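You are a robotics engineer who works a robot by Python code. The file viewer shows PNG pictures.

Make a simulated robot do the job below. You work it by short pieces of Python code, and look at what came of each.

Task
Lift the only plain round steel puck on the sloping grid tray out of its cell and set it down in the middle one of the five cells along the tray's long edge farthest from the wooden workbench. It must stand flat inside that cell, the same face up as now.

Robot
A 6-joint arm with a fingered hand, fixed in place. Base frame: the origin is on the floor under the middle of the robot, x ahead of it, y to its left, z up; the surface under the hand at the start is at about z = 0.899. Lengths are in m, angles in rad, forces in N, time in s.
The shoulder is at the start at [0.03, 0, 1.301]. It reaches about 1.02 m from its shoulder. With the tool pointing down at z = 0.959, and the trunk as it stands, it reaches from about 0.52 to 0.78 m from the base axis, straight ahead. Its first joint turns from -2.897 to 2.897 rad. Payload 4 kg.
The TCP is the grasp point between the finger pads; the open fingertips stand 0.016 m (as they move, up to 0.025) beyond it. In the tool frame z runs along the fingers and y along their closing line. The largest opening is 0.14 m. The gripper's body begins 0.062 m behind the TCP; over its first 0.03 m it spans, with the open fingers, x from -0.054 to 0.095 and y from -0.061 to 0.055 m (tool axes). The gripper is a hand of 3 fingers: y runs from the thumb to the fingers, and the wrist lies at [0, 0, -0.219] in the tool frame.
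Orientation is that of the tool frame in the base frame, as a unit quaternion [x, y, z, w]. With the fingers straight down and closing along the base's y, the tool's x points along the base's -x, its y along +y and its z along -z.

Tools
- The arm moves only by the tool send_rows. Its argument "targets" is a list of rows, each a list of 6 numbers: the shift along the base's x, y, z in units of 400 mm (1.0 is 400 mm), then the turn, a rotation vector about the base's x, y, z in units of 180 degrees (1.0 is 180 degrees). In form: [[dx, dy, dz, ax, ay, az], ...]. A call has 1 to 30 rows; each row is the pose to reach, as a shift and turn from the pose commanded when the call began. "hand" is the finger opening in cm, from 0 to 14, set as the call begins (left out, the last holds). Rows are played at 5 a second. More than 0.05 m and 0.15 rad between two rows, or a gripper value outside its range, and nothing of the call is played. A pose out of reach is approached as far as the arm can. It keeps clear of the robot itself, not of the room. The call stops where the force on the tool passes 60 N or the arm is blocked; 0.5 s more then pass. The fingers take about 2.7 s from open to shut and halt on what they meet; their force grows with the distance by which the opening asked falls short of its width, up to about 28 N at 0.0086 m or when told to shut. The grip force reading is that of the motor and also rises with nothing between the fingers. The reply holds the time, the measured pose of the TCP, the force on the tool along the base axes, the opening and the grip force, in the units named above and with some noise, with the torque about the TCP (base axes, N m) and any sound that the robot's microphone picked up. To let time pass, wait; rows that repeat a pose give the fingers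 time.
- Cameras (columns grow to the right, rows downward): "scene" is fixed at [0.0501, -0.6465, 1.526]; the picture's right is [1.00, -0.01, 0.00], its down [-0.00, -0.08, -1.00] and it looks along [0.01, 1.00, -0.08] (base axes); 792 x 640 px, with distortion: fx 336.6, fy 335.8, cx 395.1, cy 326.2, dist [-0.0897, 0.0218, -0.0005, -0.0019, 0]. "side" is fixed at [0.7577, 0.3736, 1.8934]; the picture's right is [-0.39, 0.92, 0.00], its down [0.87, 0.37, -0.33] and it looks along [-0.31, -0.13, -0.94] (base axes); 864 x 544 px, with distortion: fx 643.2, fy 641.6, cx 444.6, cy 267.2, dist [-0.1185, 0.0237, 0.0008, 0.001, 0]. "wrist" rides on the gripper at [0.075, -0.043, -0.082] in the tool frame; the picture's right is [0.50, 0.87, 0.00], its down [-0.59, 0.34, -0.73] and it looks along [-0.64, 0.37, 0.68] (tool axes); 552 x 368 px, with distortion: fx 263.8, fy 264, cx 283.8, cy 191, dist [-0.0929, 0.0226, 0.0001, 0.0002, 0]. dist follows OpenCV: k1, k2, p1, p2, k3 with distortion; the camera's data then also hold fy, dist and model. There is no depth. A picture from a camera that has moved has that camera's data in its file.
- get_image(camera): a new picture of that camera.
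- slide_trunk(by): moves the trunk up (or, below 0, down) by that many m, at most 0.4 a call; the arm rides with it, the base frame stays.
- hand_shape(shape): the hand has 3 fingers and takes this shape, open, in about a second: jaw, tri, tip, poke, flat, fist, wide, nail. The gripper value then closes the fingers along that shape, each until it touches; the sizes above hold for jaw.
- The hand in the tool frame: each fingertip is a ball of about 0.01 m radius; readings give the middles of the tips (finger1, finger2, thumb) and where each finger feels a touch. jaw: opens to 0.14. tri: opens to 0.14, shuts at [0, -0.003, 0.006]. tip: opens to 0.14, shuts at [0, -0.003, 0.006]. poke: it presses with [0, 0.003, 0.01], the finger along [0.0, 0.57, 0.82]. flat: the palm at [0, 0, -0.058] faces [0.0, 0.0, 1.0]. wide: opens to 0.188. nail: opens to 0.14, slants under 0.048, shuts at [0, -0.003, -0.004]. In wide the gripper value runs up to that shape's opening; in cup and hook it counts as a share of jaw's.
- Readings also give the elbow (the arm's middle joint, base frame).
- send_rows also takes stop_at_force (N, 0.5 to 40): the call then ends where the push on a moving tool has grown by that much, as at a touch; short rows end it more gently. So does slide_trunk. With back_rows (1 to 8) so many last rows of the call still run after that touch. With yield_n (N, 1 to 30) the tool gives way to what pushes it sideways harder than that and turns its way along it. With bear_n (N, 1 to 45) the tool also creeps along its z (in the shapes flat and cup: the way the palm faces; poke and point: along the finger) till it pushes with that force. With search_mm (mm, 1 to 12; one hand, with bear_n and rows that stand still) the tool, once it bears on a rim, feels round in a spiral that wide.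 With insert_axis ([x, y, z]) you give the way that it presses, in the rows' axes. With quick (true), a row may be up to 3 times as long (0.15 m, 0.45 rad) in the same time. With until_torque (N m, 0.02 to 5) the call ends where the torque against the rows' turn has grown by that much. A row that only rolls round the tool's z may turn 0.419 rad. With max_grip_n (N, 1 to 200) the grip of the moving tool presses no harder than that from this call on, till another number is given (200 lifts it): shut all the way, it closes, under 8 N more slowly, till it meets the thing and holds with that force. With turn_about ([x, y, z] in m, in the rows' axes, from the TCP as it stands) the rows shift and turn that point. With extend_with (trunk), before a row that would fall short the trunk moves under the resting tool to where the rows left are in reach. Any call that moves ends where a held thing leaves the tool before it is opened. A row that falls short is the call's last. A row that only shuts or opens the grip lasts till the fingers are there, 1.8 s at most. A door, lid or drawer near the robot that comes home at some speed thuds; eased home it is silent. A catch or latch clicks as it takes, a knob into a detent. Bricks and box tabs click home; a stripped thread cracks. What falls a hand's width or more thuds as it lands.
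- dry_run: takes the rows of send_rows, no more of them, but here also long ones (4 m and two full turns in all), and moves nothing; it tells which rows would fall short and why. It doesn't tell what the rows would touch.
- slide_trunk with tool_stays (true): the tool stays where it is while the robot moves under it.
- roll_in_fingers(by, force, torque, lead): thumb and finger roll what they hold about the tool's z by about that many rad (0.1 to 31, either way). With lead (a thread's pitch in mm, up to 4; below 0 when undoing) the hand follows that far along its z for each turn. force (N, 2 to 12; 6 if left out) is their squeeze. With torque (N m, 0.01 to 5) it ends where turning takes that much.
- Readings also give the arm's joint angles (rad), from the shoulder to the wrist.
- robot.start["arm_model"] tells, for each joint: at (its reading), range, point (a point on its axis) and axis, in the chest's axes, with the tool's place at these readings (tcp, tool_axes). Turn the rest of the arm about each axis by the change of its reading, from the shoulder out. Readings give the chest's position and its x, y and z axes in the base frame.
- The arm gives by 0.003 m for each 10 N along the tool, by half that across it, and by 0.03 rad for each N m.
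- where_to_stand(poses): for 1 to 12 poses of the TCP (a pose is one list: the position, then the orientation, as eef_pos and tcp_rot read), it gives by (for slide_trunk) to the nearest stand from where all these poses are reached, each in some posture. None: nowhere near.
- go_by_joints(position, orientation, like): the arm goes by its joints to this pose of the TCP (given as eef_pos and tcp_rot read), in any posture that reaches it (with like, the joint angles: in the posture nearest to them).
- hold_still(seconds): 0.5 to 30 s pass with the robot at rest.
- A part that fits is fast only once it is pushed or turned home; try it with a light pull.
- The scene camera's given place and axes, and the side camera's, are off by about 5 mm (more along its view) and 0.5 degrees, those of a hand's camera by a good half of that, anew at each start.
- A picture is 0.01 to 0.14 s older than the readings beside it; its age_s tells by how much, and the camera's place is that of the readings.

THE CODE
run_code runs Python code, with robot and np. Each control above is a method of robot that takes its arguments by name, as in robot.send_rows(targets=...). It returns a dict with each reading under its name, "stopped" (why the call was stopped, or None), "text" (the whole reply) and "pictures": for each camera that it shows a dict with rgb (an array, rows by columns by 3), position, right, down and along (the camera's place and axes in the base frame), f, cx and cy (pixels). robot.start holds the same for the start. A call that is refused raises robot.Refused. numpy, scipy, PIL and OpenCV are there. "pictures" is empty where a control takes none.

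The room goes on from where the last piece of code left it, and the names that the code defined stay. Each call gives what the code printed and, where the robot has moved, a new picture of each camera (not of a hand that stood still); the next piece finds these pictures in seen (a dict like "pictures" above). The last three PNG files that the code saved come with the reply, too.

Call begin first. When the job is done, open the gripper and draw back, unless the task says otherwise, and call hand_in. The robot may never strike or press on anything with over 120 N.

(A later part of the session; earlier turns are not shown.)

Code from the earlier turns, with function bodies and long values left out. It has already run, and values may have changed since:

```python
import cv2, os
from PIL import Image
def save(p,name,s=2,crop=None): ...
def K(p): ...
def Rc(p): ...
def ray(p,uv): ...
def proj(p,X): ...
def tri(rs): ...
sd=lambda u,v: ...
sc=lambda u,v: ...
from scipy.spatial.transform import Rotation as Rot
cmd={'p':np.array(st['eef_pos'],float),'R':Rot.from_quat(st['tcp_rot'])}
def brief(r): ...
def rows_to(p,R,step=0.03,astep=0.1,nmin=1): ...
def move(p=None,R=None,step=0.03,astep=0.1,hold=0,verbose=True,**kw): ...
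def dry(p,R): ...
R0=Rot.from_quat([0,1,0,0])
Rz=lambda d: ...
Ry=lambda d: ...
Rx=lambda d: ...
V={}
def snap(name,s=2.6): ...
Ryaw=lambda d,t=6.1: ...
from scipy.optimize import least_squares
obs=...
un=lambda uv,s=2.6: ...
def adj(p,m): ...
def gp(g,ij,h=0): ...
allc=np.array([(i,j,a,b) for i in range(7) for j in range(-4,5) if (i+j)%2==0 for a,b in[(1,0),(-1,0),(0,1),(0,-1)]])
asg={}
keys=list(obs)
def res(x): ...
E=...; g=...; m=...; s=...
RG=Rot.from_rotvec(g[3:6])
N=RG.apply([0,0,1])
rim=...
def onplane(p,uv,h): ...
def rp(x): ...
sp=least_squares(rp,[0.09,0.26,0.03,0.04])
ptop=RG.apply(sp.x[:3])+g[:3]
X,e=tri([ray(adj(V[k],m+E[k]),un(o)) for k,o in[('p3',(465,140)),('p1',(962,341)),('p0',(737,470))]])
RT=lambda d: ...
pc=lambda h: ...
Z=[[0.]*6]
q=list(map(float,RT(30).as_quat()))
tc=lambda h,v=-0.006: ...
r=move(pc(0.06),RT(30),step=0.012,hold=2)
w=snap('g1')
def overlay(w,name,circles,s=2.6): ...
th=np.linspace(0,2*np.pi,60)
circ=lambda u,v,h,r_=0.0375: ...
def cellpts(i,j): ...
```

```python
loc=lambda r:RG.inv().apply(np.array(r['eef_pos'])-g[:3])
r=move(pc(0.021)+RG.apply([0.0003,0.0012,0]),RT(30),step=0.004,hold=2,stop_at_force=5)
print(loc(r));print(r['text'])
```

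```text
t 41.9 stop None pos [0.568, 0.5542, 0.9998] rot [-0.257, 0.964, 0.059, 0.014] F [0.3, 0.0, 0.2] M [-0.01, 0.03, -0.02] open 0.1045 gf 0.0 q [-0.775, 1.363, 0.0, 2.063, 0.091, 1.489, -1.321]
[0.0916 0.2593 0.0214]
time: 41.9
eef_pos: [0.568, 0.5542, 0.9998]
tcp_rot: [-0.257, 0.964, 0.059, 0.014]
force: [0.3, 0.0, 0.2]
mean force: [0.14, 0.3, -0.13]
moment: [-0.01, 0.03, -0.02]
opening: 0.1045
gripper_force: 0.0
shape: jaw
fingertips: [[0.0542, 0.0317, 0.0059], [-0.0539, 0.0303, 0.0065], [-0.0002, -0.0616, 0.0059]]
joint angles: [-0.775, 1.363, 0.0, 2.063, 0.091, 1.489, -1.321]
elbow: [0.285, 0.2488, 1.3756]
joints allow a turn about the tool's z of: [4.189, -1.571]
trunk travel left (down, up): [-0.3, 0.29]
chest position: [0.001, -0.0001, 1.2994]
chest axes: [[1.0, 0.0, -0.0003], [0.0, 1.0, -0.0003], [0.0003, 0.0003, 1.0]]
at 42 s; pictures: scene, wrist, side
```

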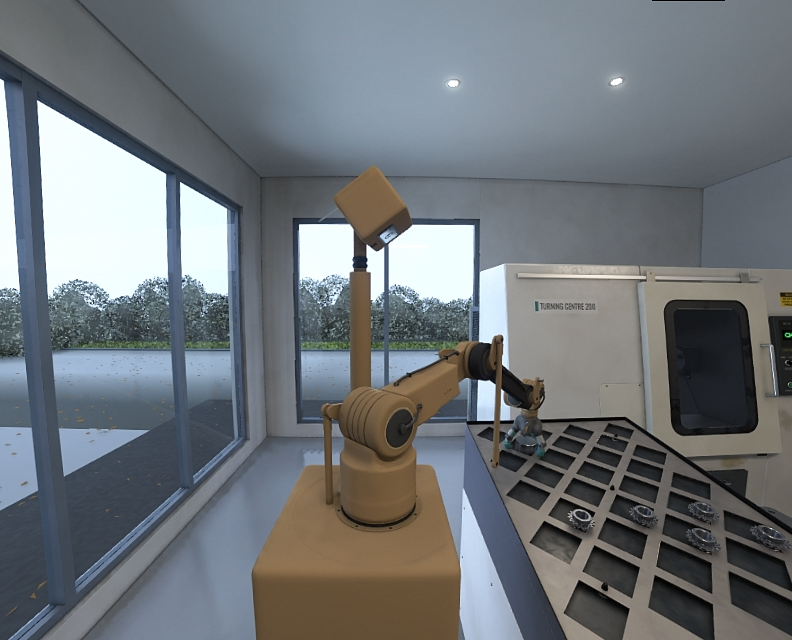

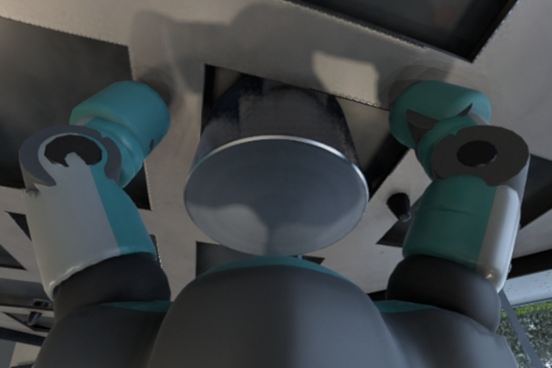

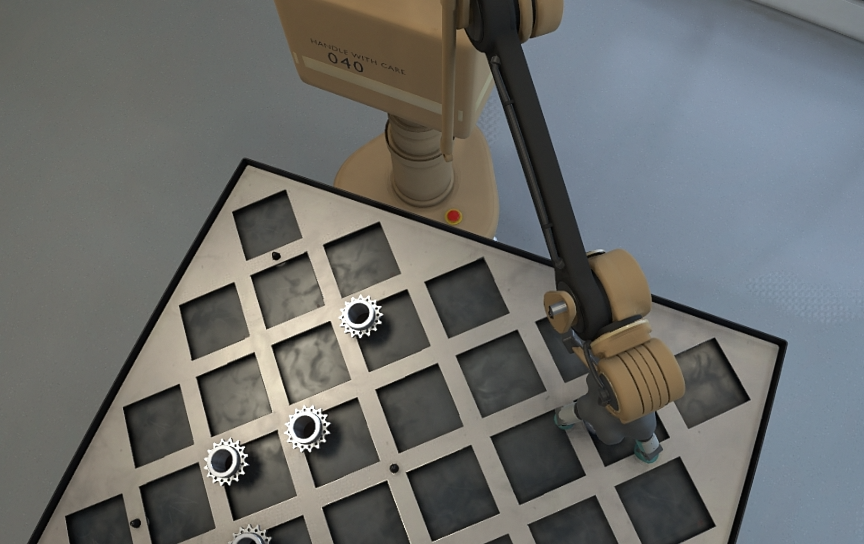

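```python
r=move(cmd['p']+RG.apply([-0.0004,-0.002,0]),hold=2);print(loc(r))
r=robot.send_rows(targets=Z*4,hand=8.2);brief(r)
r=robot.send_rows(targets=Z*8,hand=0);print(r['text']);print(loc(r))
w=snap('g2')
```

```text
t 42.6 stop None pos [0.5674, 0.5518, 0.9995] rot [-0.257, 0.964, 0.059, 0.014] F [-0.4, -0.2, 0.6] M [0.01, 0.01, -0.02] open 0.1045 gf 0.1 q [-0.771, 1.356, 0.0, 2.07, 0.091, 1.489, -1.325]
[0.091  0.2569 0.0214]
t 44.2 stop None pos [0.5675, 0.5518, 0.9995] rot [-0.257, 0.964, 0.059, 0.014] F [0.1, -0.5, 0.1] M [0.03, 0.0, 0.0] open 0.0816 gf 0.1 q [-0.771, 1.358, 0.0, 2.068, 0.091, 1.489, -1.325]
time: 46.9
eef_pos: [0.5677, 0.5513, 0.9986]
tcp_rot: [-0.257, 0.965, 0.059, 0.013]
force: [1.6, 0.0, -3.2]
mean force: [0.42, 0.09, 0.01]
moment: [-0.01, -0.03, -0.04]
opening: 0.0693
gripper_force: 28.3
shape: jaw
fingertips: [[0.0378, 0.0216, 0.0045], [-0.0403, 0.0235, 0.0048], [0.0003, -0.0439, 0.0043]]
touch: [[0.0323, 0.0178, 0.0049], [-0.0331, 0.0199, 0.0054], [-0.0011, -0.0376, 0.0047]]
joint angles: [-0.771, 1.358, 0.0, 2.07, 0.091, 1.489, -1.323]
elbow: [0.2831, 0.2492, 1.3768]
joints allow a turn about the tool's z of: [4.189, -1.571]
trunk travel left (down, up): [-0.3, 0.29]
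chest position: [0.0011, 0.0, 1.2996]
chest axes: [[1.0, 0.0, -0.0007], [0.0, 1.0, -0.0007], [0.0007, 0.0007, 1.0]]
[0.0913 0.2562 0.0206]
at 47 s; pictures: scene, wrist, side, g2.png
```

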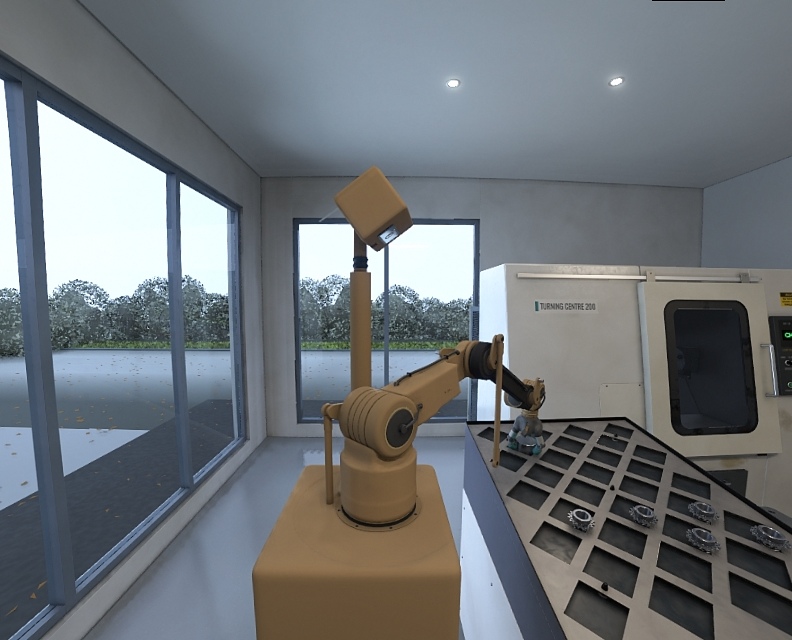

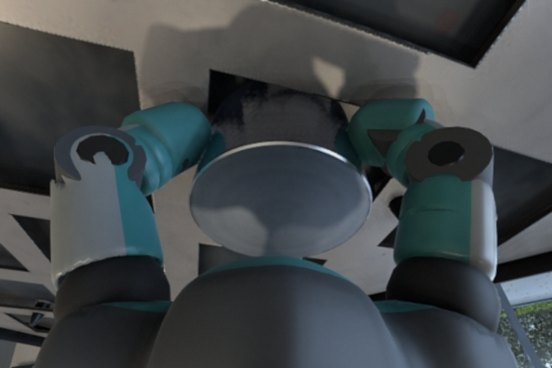

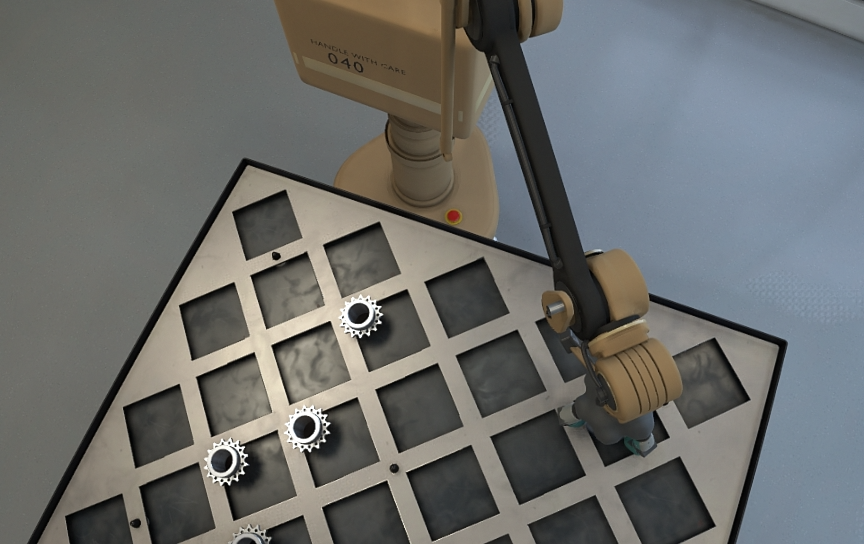

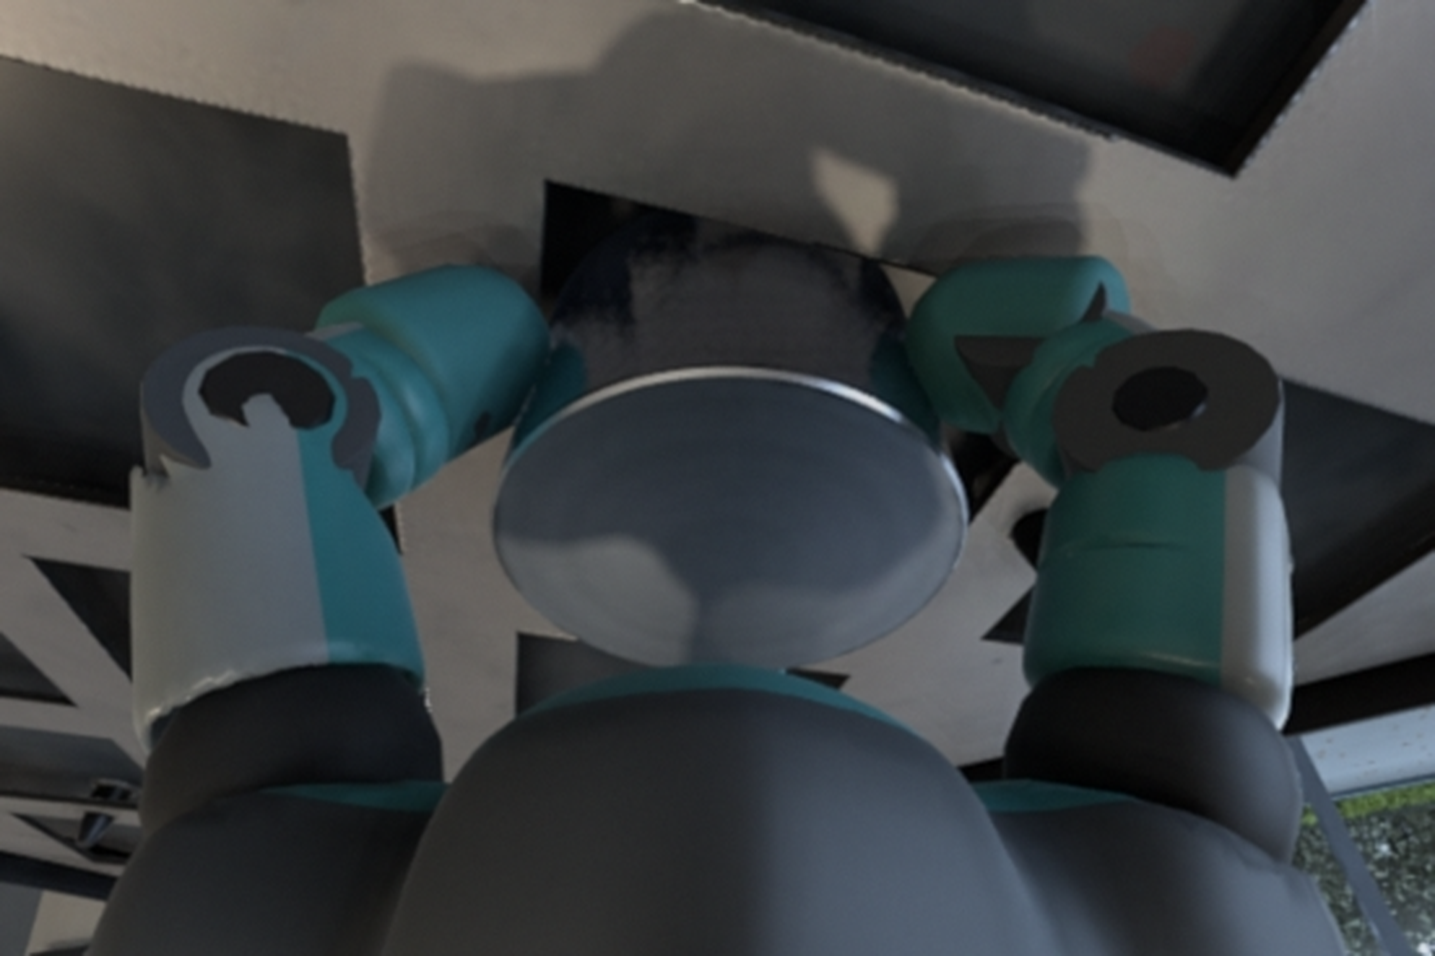

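```python
pg=cmd['p'].copy()
r=move(pg+RG.apply([0,0.004,0.012]),step=0.002,hold=3);print(r['text']);print(loc(r))
w=snap('g3')
r=robot.hold_still(seconds=1.5);print(r['text'])
w=snap('g4')
```

```text
t 50.1 stop None pos [0.5673, 0.5529, 1.0121] rot [-0.257, 0.965, 0.059, 0.013] F [0.8, -0.8, -16.7] M [-0.02, 0.01, 0.04] open 0.0693 gf 28.1 q [-0.775, 1.328, 0.0, 2.056, 0.091, 1.489, -1.321]
time: 50.1
eef_pos: [0.5673, 0.5529, 1.0121]
tcp_rot: [-0.257, 0.965, 0.059, 0.013]
force: [0.8, -0.8, -16.7]
mean force: [-0.31, -0.07, -16.99]
moment: [-0.02, 0.01, 0.04]
opening: 0.0693
gripper_force: 28.1
shape: jaw
fingertips: [[0.0378, 0.0216, 0.0045], [-0.0389, 0.0231, 0.0052], [0.0003, -0.0439, 0.0043]]
touch: [[0.032, 0.0173, 0.0046], [-0.0331, 0.0199, 0.0049], [-0.0003, -0.0373, 0.0047]]
joint angles: [-0.775, 1.328, 0.0, 2.056, 0.091, 1.489, -1.321]
elbow: [0.2839, 0.2483, 1.3898]
joints allow a turn about the tool's z of: [4.189, -1.571]
trunk travel left (down, up): [-0.3, 0.29]
chest position: [0.0028, 0.0021, 1.3]
chest axes: [[1.0, 0.0, -0.0014], [0.0, 1.0, -0.0014], [0.0014, 0.0014, 1.0]]
[0.0909 0.2595 0.0338]
time: 52.1
eef_pos: [0.5674, 0.5531, 1.0121]
tcp_rot: [-0.257, 0.965, 0.058, 0.013]
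force: [-0.4, -0.2, -16.4]
mean force: [0.0, 0.09, -16.91]
moment: [-0.05, -0.01, 0.02]
opening: 0.0693
gripper_force: 28.1
shape: jaw
fingertips: [[0.0378, 0.0216, 0.0045], [-0.0389, 0.0231, 0.0052], [0.0003, -0.0439, 0.0043]]
touch: [[0.032, 0.0184, 0.0053], [-0.0323, 0.0196, 0.005], [0.0001, -0.0376, 0.0063]]
joint angles: [-0.775, 1.33, 0.0, 2.056, 0.091, 1.489, -1.321]
elbow: [0.2839, 0.2483, 1.3898]
trunk travel left (down, up): [-0.3, 0.29]
chest position: [0.0028, 0.0021, 1.3]
chest axes: [[1.0, 0.0, -0.0014], [0.0, 1.0, -0.0014], [0.0014, 0.0014, 1.0]]
at 53 s; pictures: scene, wrist, side, g3.png, g4.png
```

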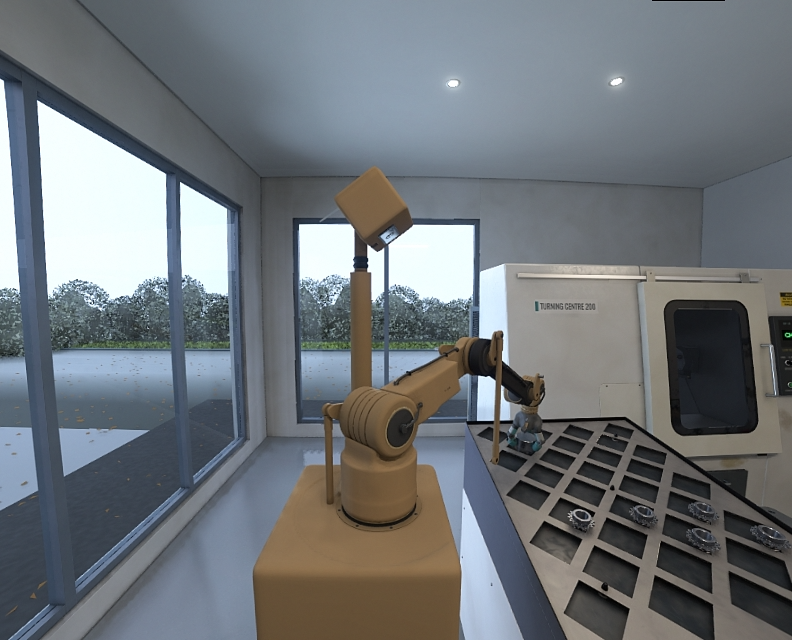

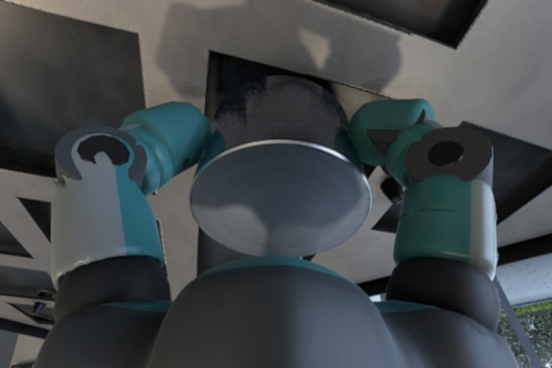

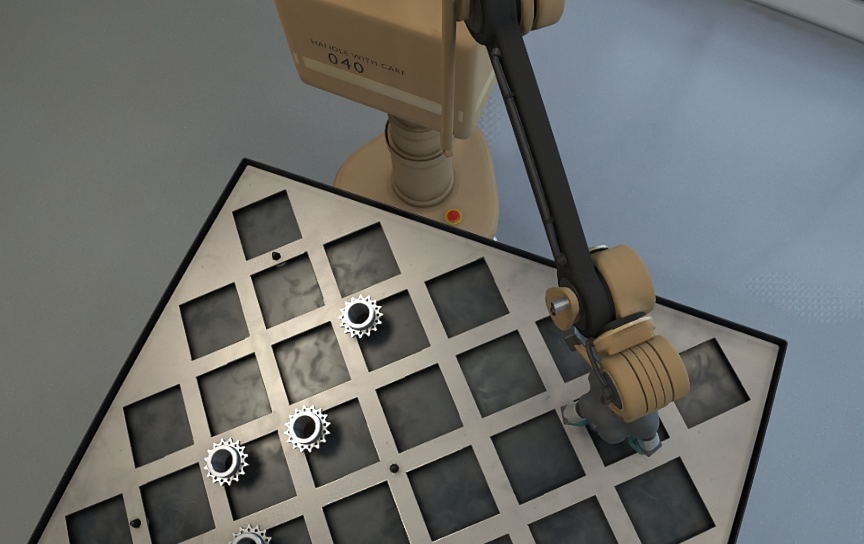

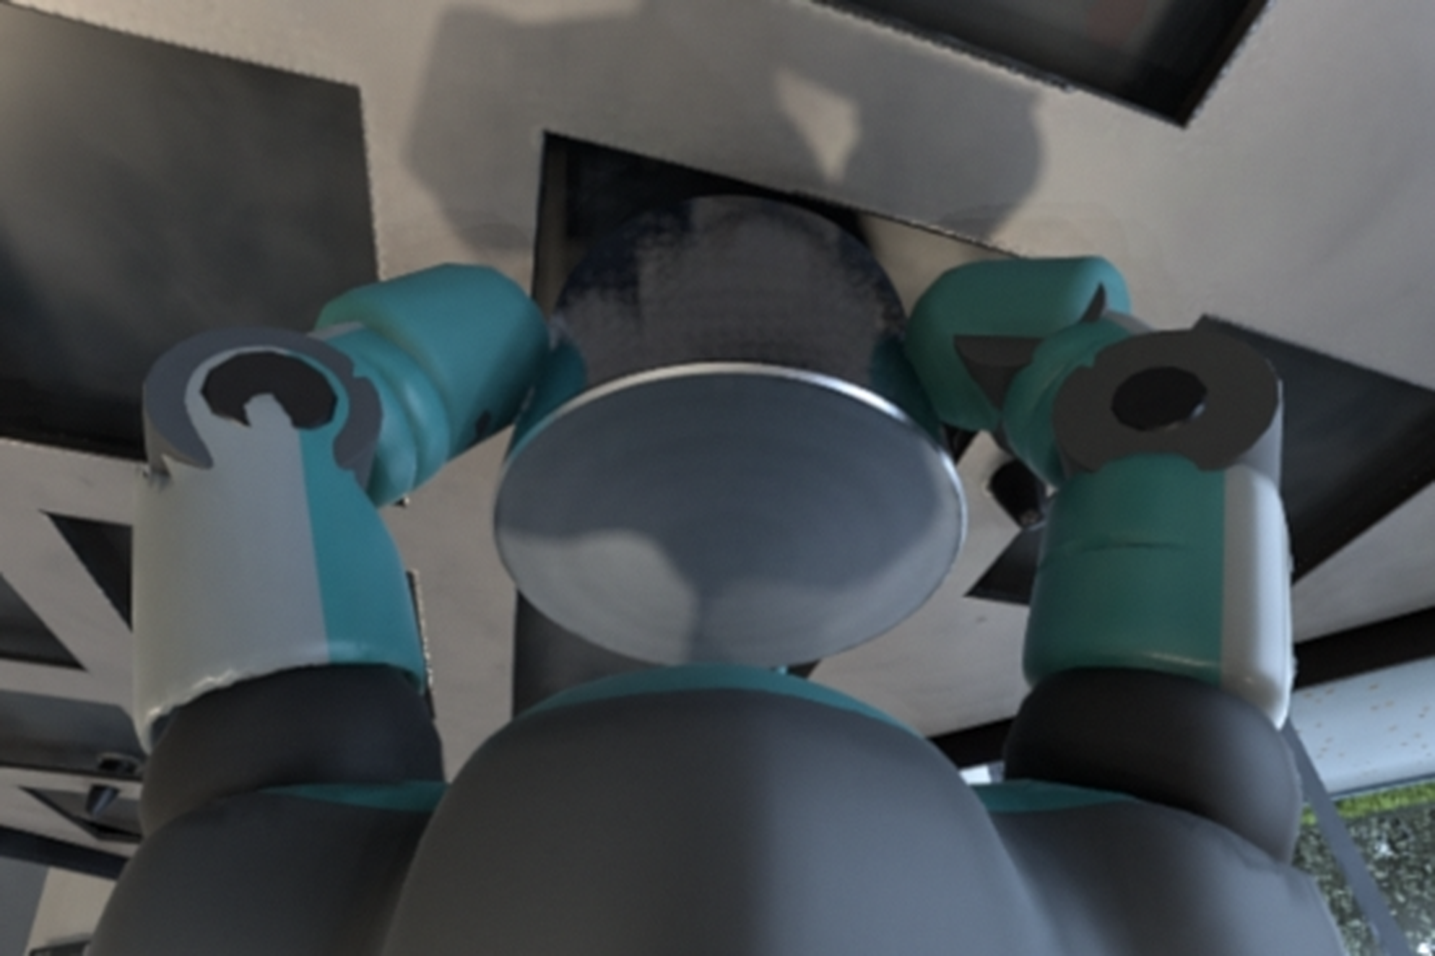

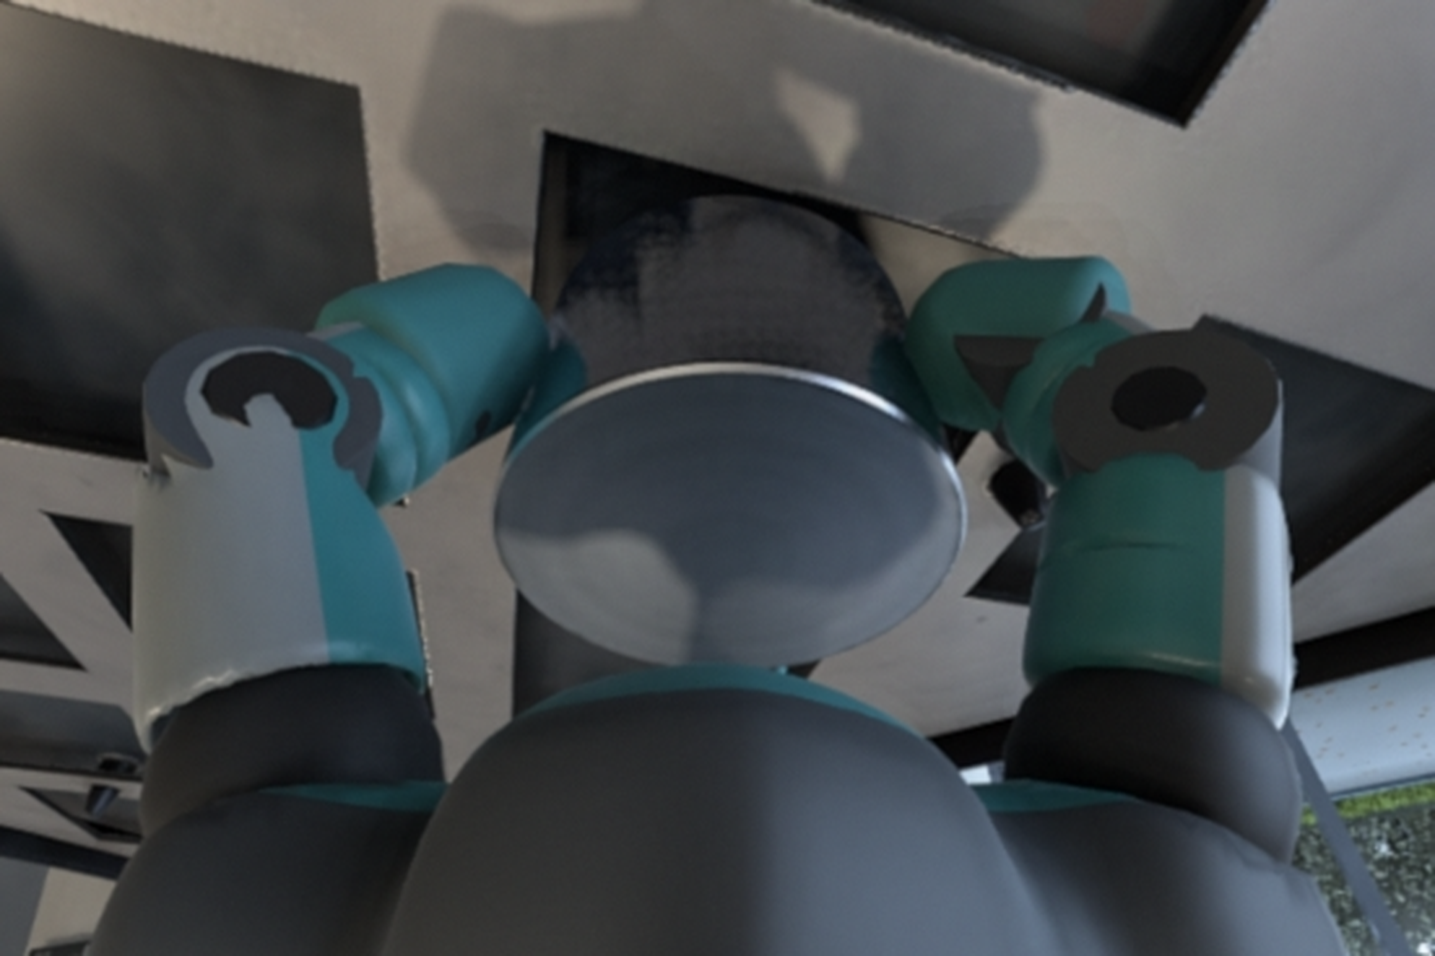

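```python
def smooth(p,n,hold=2,**kw):
    dp=np.array(p)-cmd['p'];ss=[0.5-0.5*np.cos(np.pi*i/n) for i in range(1,n+1)]+[1]*hold
    r=robot.send_rows(targets=[[float(x) for x in dp*s_/0.4]+[0.,0.,0.] for s_ in ss],**kw)
    if r['stopped']: cmd['p']=np.array(r['eef_pos'],float);print(r['text'])
    else: cmd['p']=np.array(p,float)
    brief(r);print(loc(r));return r
r=smooth(pg+RG.apply([0,0.006,0.058]),10)
if not r['stopped'] and r['force'][2]<-14:
    r=smooth(tc(0.075,-0.005),26,hold=3)
    print(r['text'])
    w=snap('h1');overlay(w,'h1.png',[cellpts(0,0),cellpts(1,1),cellpts(1,-1)])
```

```text
t 55.1 stop None pos [0.5659, 0.5491, 1.0566] rot [-0.257, 0.965, 0.058, 0.013] F [0.0, 0.5, -16.5] M [-0.06, -0.01, 0.0] open 0.0693 gf 27.6 q [-0.771, 1.237, 0.0, 2.011, 0.091, 1.489, -1.323]
[0.0895 0.2611 0.0784]
t 61.0 stop None pos [0.4767, 0.2847, 1.0227] rot [-0.257, 0.964, 0.059, 0.013] F [0.4, -0.1, -17.4] M [-0.04, 0.02, 0.02] open 0.0692 gf 27.8 q [-0.524, 0.84, 0.0, 2.697, 0.108, 1.513, -1.573]
[ 0.0002 -0.0054  0.0769]
time: 61.0
eef_pos: [0.4767, 0.2847, 1.0227]
tcp_rot: [-0.257, 0.964, 0.059, 0.013]
force: [0.4, -0.1, -17.4]
mean force: [-0.13, 0.17, -17.32]
moment: [-0.04, 0.02, 0.02]
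opening: 0.0692
gripper_force: 27.8
shape: jaw
fingertips: [[0.0378, 0.0216, 0.0045], [-0.0389, 0.0231, 0.0052], [0.0003, -0.0439, 0.0043]]
touch: [[0.0312, 0.0178, 0.0048], [-0.0325, 0.0201, 0.0046], [-0.0002, -0.0371, 0.0051]]
joint angles: [-0.524, 0.84, 0.0, 2.697, 0.108, 1.513, -1.573]
elbow: [0.2651, 0.135, 1.5445]
joints allow a turn about the tool's z of: [4.538, -1.396]
trunk travel left (down, up): [-0.3, 0.29]
chest position: [0.002, -0.0004, 1.2999]
chest axes: [[1.0, 0.0, -0.0012], [0.0, 1.0, -0.0007], [0.0012, 0.0007, 1.0]]
at 62 s; pictures: scene, wrist, side, h1.png
```

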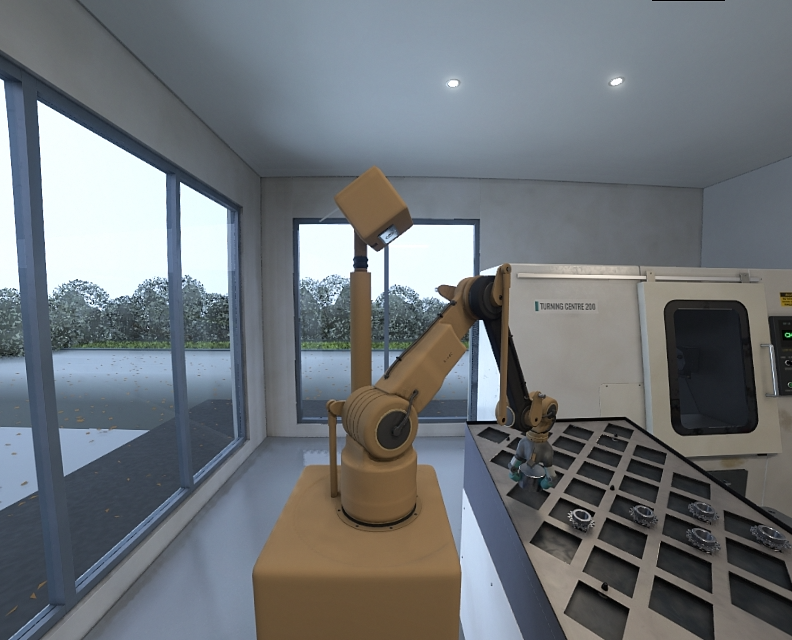

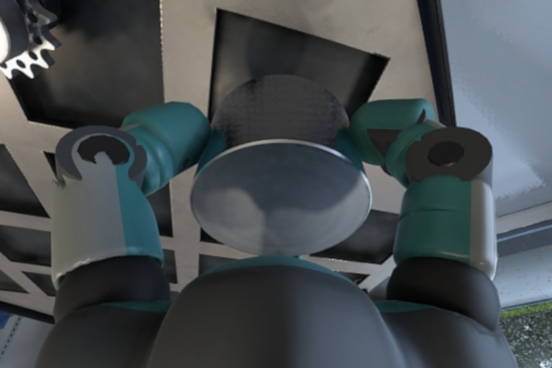

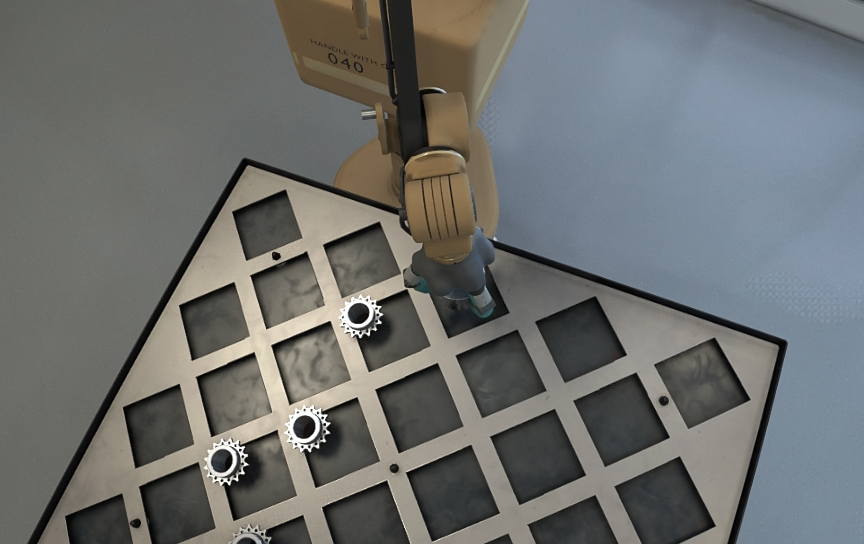

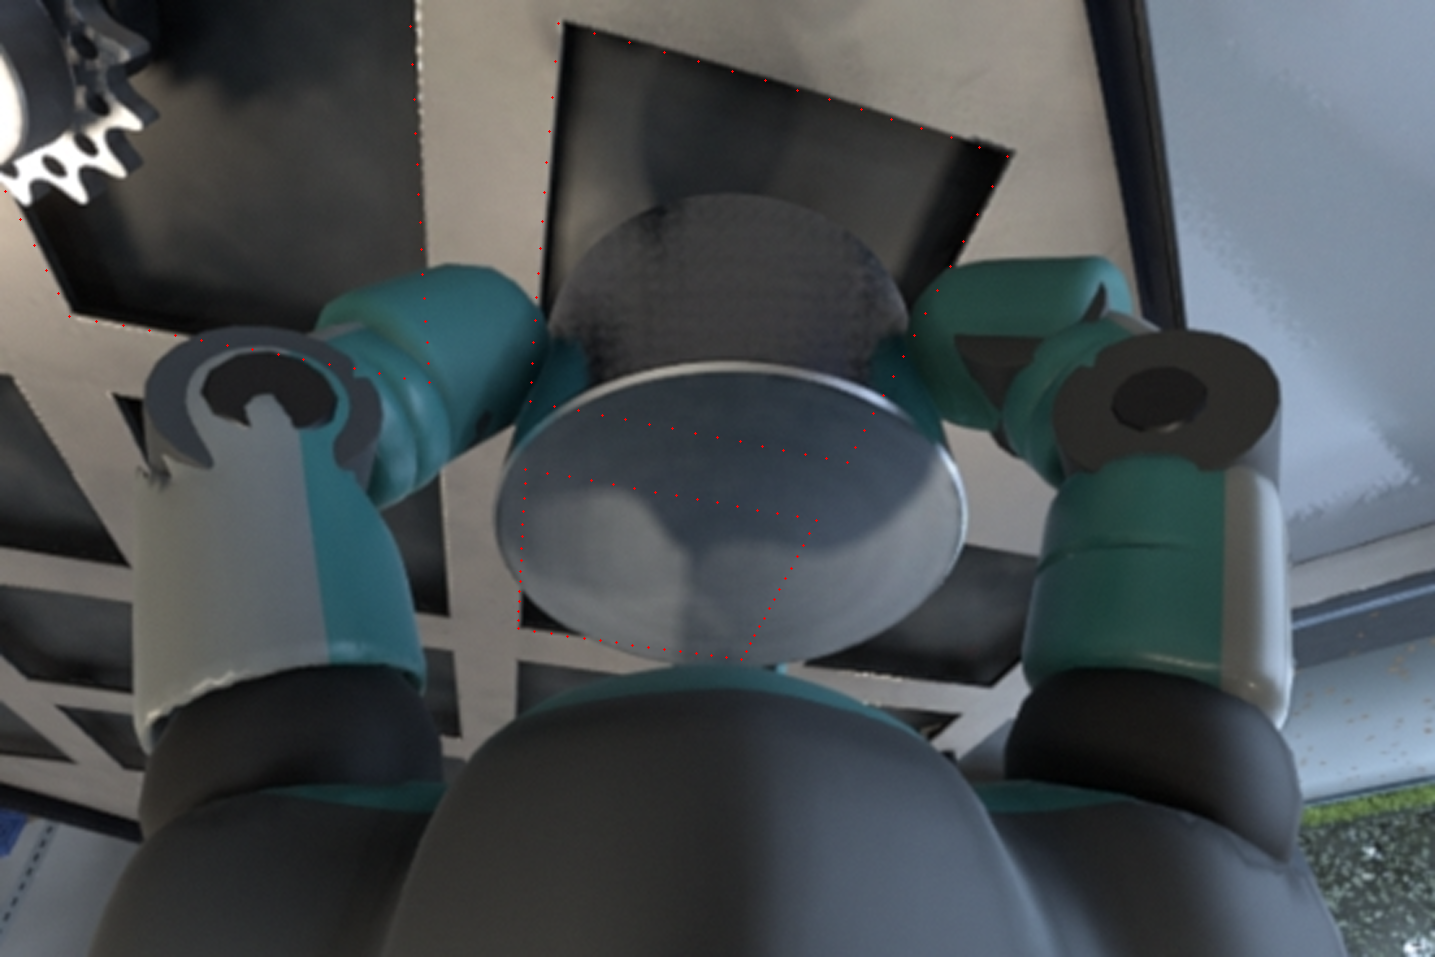

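```python
r=move(tc(0.044,-0.005),step=0.004,hold=2,stop_at_force=5);print(loc(r))
if not r['stopped']:
    l=loc(r);corr=RG.apply([0-l[0],-0.005-l[1],0])
    r=move(tc(0.026,-0.005)+corr*0.7,step=0.002,hold=3,stop_at_force=5);print(loc(r));print(r['text'])
w=snap('h2');overlay(w,'h2.png',[cellpts(0,0)])
```

```text
t 63.7 stop None pos [0.4766, 0.2888, 0.9917] rot [-0.257, 0.964, 0.059, 0.013] F [-0.3, 0.1, -17.2] M [-0.05, -0.01, -0.01] open 0.0692 gf 28.0 q [-0.531, 0.922, 0.0, 2.754, 0.106, 1.513, -1.564]
[ 0.0001 -0.0051  0.0456]
t 66.5 stop None pos [0.4756, 0.291, 0.9723] rot [-0.257, 0.964, 0.059, 0.013] F [0.8, 0.8, -16.6] M [-0.08, 0.0, 0.02] open 0.0691 gf 28.2 q [-0.534, 0.972, 0.0, 2.784, 0.106, 1.513, -1.56]
[-0.0009 -0.0053  0.0261]
time: 66.5
eef_pos: [0.4756, 0.291, 0.9723]
tcp_rot: [-0.257, 0.964, 0.059, 0.013]
force: [0.8, 0.8, -16.6]
mean force: [-0.17, 0.37, -17.06]
moment: [-0.08, 0.0, 0.02]
opening: 0.0691
gripper_force: 28.2
shape: jaw
fingertips: [[0.0378, 0.0216, 0.0045], [-0.0389, 0.0231, 0.0052], [0.0003, -0.0439, 0.0043]]
touch: [[0.032, 0.0185, 0.0047], [-0.0329, 0.021, 0.0054], [-0.0003, -0.0373, 0.0053]]
joint angles: [-0.534, 0.972, 0.0, 2.784, 0.106, 1.513, -1.56]
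elbow: [0.2908, 0.1541, 1.5067]
joints allow a turn about the tool's z of: [4.538, -1.396]
trunk travel left (down, up): [-0.3, 0.29]
chest position: [0.0021, -0.0003, 1.2999]
chest axes: [[1.0, 0.0, -0.0012], [0.0, 1.0, -0.0008], [0.0012, 0.0008, 1.0]]
at 67 s; pictures: scene, wrist, side, h2.png
```

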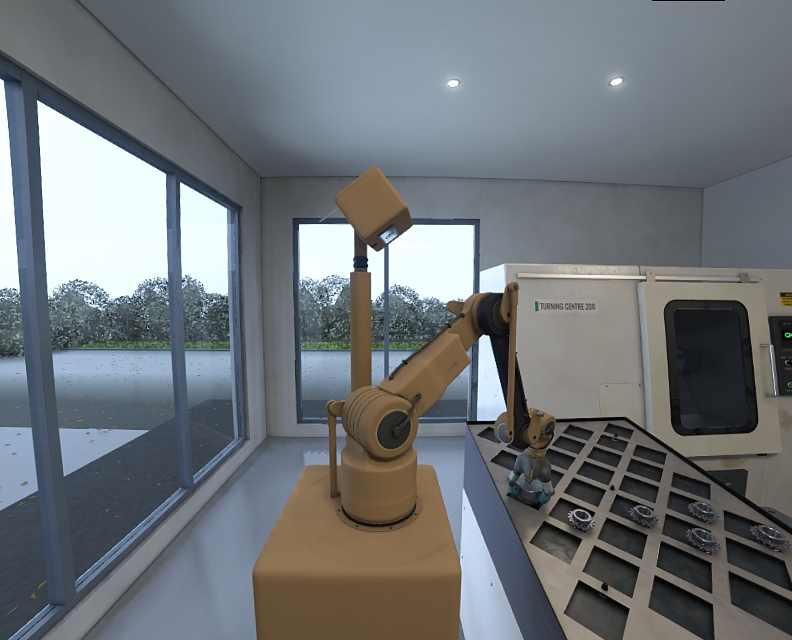

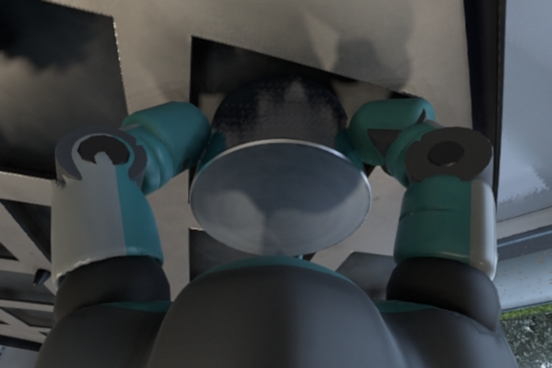

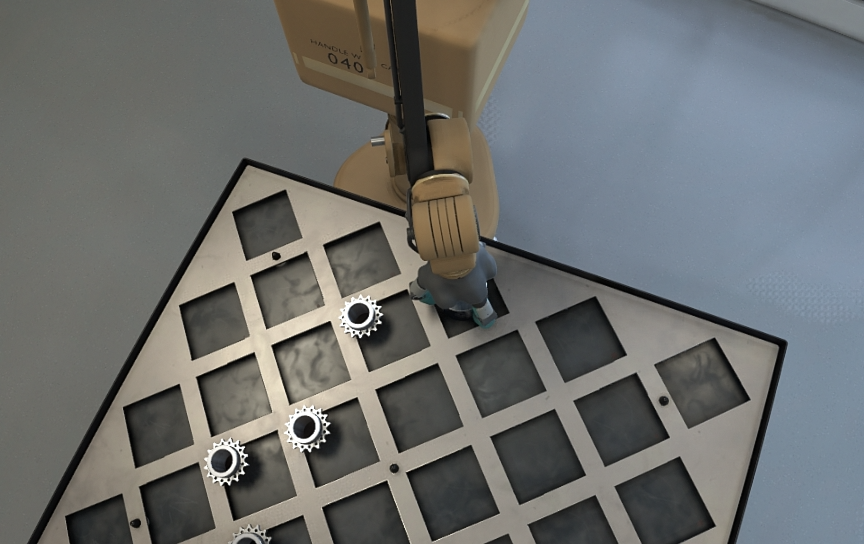

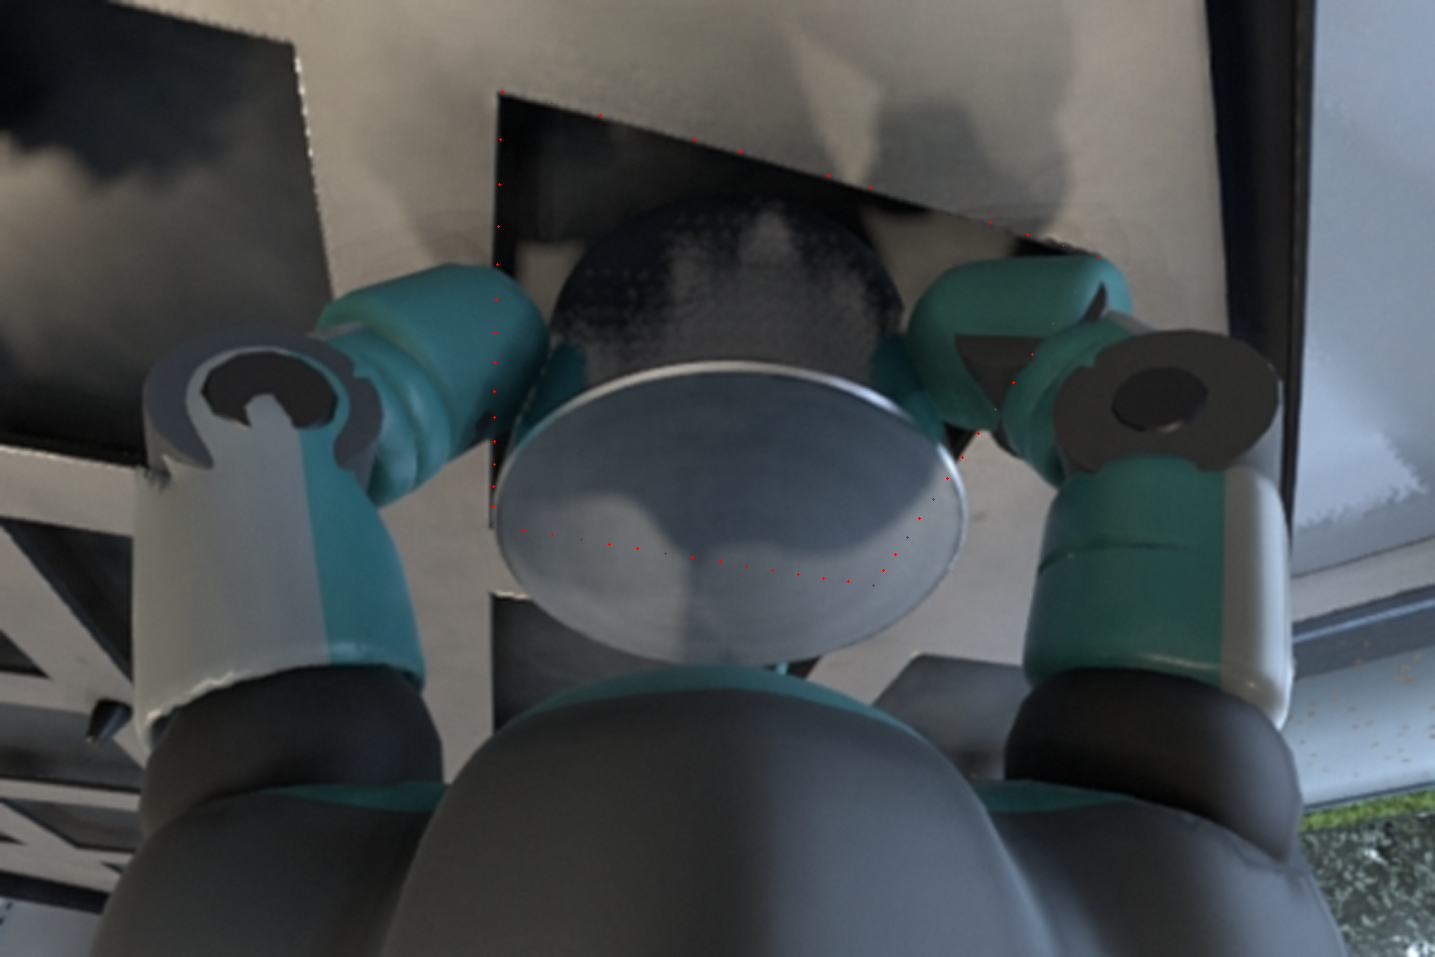

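```python
import re
def meanF(r):
    return np.array(r.get('mean force',r['force']))
for i in range(9):
    r=move(cmd['p']-N*0.0015,hold=3,verbose=False)
    F=meanF(r);print(loc(r),F,r['moment'],r['opening'])
    if F[2]>-3 or r['stopped']: break
print(r['text'])
```

```text
[-0.0025 -0.0044  0.0251] [  0.08   0.12 -16.77] [-0.03, 0.01, 0.0] 0.0691
[-0.0019 -0.0061  0.024 ] [ -0.08   0.28 -17.4 ] [-0.03, -0.01, 0.01] 0.0691
[-0.0012 -0.0041  0.0226] [  0.09  -0.15 -16.71] [-0.04, 0.0, 0.03] 0.0691
[-0.0001 -0.0054  0.0217] [ -0.55  -0.37 -15.42] [0.03, 0.01, 0.01] 0.0691
[-0.0013 -0.0048  0.0215] [  1.36  -0.58 -11.79] [0.07, -0.05, 0.01] 0.0691
OFF by 0.004546084929424905 time: 72.4
eef_pos: [0.4752, 0.292, 0.9677]
tcp_rot: [-0.257, 0.964, 0.06, 0.013]
force: [2.2, -2.0, -8.2]
mean force: [1.94, -1.62, -7.81]
moment: [0.1, 0.0, -0.03]
opening: 0.0691
gripper_force: 28.5
shape: jaw
fingertips: [[0.0378, 0.0216, 0.0045], [-0.0389, 0.0231, 0.0052], [0.0003, -0.0439, 0.0043]]
touch: [[0.0322, 0.0182, 0.0052], [-0.0339, 0.0196, 0.005], [0.0, -0.0365, 0.0049]]
joint angles: [-0.536, 0.986, 0.0, 2.794, 0.108, 1.511, -1.559]
elbow: [0.2899, 0.1557, 1.5021]
joints allow a turn about the tool's z of: [4.538, -1.396]
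trunk travel left (down, up): [-0.3, 0.29]
chest position: [0.0019, -0.0002, 1.3004]
chest axes: [[1.0, -0.0001, -0.0009], [0.0001, 1.0, -0.0003], [0.0009, 0.0003, 1.0]]
[-0.0013 -0.0049  0.0214] [ 1.94 -1.62 -7.81] [0.1, 0.0, -0.03] 0.0691
OFF by 0.0058330126990616075 time: 73.3
eef_pos: [0.4751, 0.292, 0.9675]
tcp_rot: [-0.257, 0.964, 0.06, 0.013]
force: [3.1, -1.5, -3.2]
mean force: [2.36, -1.47, -2.4]
moment: [0.03, -0.04, -0.05]
opening: 0.0692
gripper_force: 28.0
shape: jaw
fingertips: [[0.0378, 0.0216, 0.0045], [-0.0389, 0.0231, 0.0052], [0.0003, -0.0439, 0.0043]]
touch: [[0.0324, 0.0177, 0.0065], [-0.0328, 0.0202, 0.005], [-0.0002, -0.037, 0.0049]]
joint angles: [-0.536, 0.988, 0.0, 2.794, 0.108, 1.511, -1.559]
elbow: [0.2899, 0.1557, 1.5021]
joints allow a turn about the tool's z of: [4.538, -1.396]
trunk travel left (down, up): [-0.3, 0.29]
chest position: [0.0016, -0.0003, 1.3004]
chest axes: [[1.0, 0.0, -0.0006], [0.0, 1.0, -0.0001], [0.0006, 0.0001, 1.0]]
[-0.0014 -0.0049  0.0212] [ 2.36 -1.47 -2.4 ] [0.03, -0.04, -0.05] 0.0692
time: 73.3
eef_pos: [0.4751, 0.292, 0.9675]
tcp_rot: [-0.257, 0.964, 0.06, 0.013]
force: [3.1, -1.5, -3.2]
mean force: [2.36, -1.47, -2.4]
moment: [0.03, -0.04, -0.05]
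opening: 0.0692
gripper_force: 28.0
shape: jaw
fingertips: [[0.0378, 0.0216, 0.0045], [-0.0389, 0.0231, 0.0052], [0.0003, -0.0439, 0.0043]]
touch: [[0.0324, 0.0177, 0.0065], [-0.0328, 0.0202, 0.005], [-0.0002, -0.037, 0.0049]]
joint angles: [-0.536, 0.988, 0.0, 2.794, 0.108, 1.511, -1.559]
elbow: [0.2899, 0.1557, 1.5021]
joints allow a turn about the tool's z of: [4.538, -1.396]
trunk travel left (down, up): [-0.3, 0.29]
chest position: [0.0016, -0.0003, 1.3004]
chest axes: [[1.0, 0.0, -0.0006], [0.0, 1.0, -0.0001], [0.0006, 0.0001, 1.0]]
at 73 s; pictures: scene, wrist, side
```

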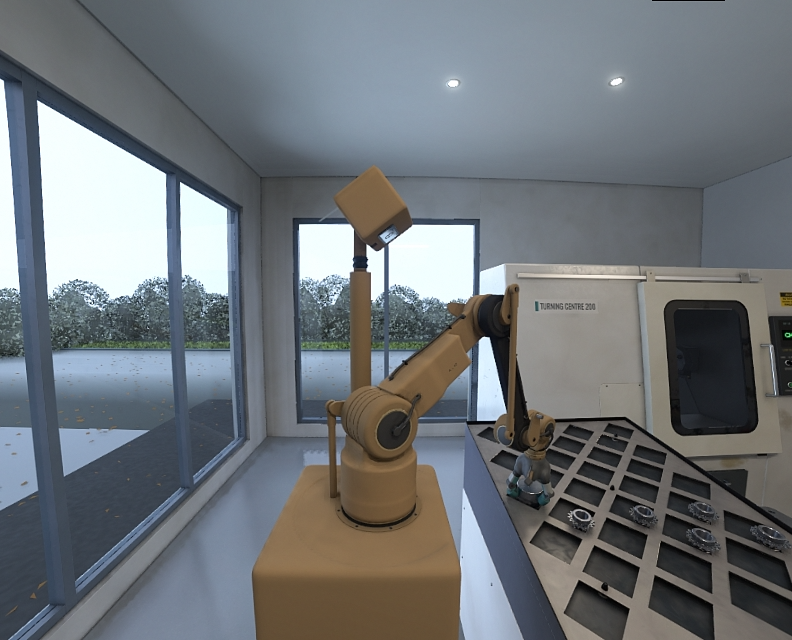

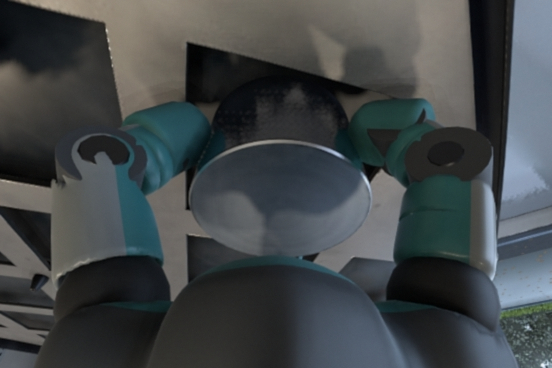

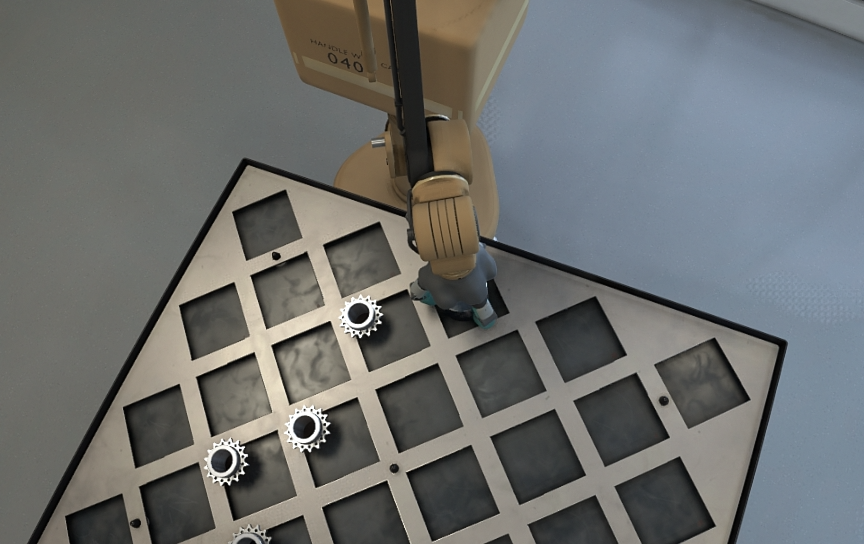

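```python
rows=[[float(x) for x in N*d/0.4]+[0.,0.,0.] for d in(0,0.001,0.002,0.003,0.004,0.004,0.004,0.004)]
r=robot.send_rows(targets=rows,hand=10.5);print(r['text']);print(loc(r))
if not r['stopped']: cmd['p']=cmd['p']+N*0.004
w=snap('r1')
```

```text
time: 78.0
eef_pos: [0.4757, 0.2915, 0.9662]
tcp_rot: [-0.257, 0.964, 0.059, 0.014]
force: [0.0, 0.7, 0.8]
mean force: [-0.21, 0.22, -0.01]
moment: [0.06, -0.01, 0.0]
opening: 0.1027
gripper_force: 0.1
shape: jaw
fingertips: [[0.0541, 0.0315, 0.0065], [-0.0551, 0.0305, 0.0051], [-0.0003, -0.0625, 0.0056]]
touch: [-, [-0.0598, 0.0297, 0.0175], -]
joint angles: [-0.536, 0.99, 0.0, 2.794, 0.108, 1.511, -1.56]
elbow: [0.2899, 0.1503, 1.4974]
joints allow a turn about the tool's z of: [4.538, -1.396]
trunk travel left (down, up): [-0.3, 0.29]
chest position: [0.0009, 0.0005, 1.3005]
chest axes: [[1.0, 0.0, -0.0002], [0.0, 1.0, -0.0002], [0.0002, 0.0002, 1.0]]
[-0.0008 -0.0055  0.02  ]
at 78 s; pictures: scene, wrist, side, r1.png
```

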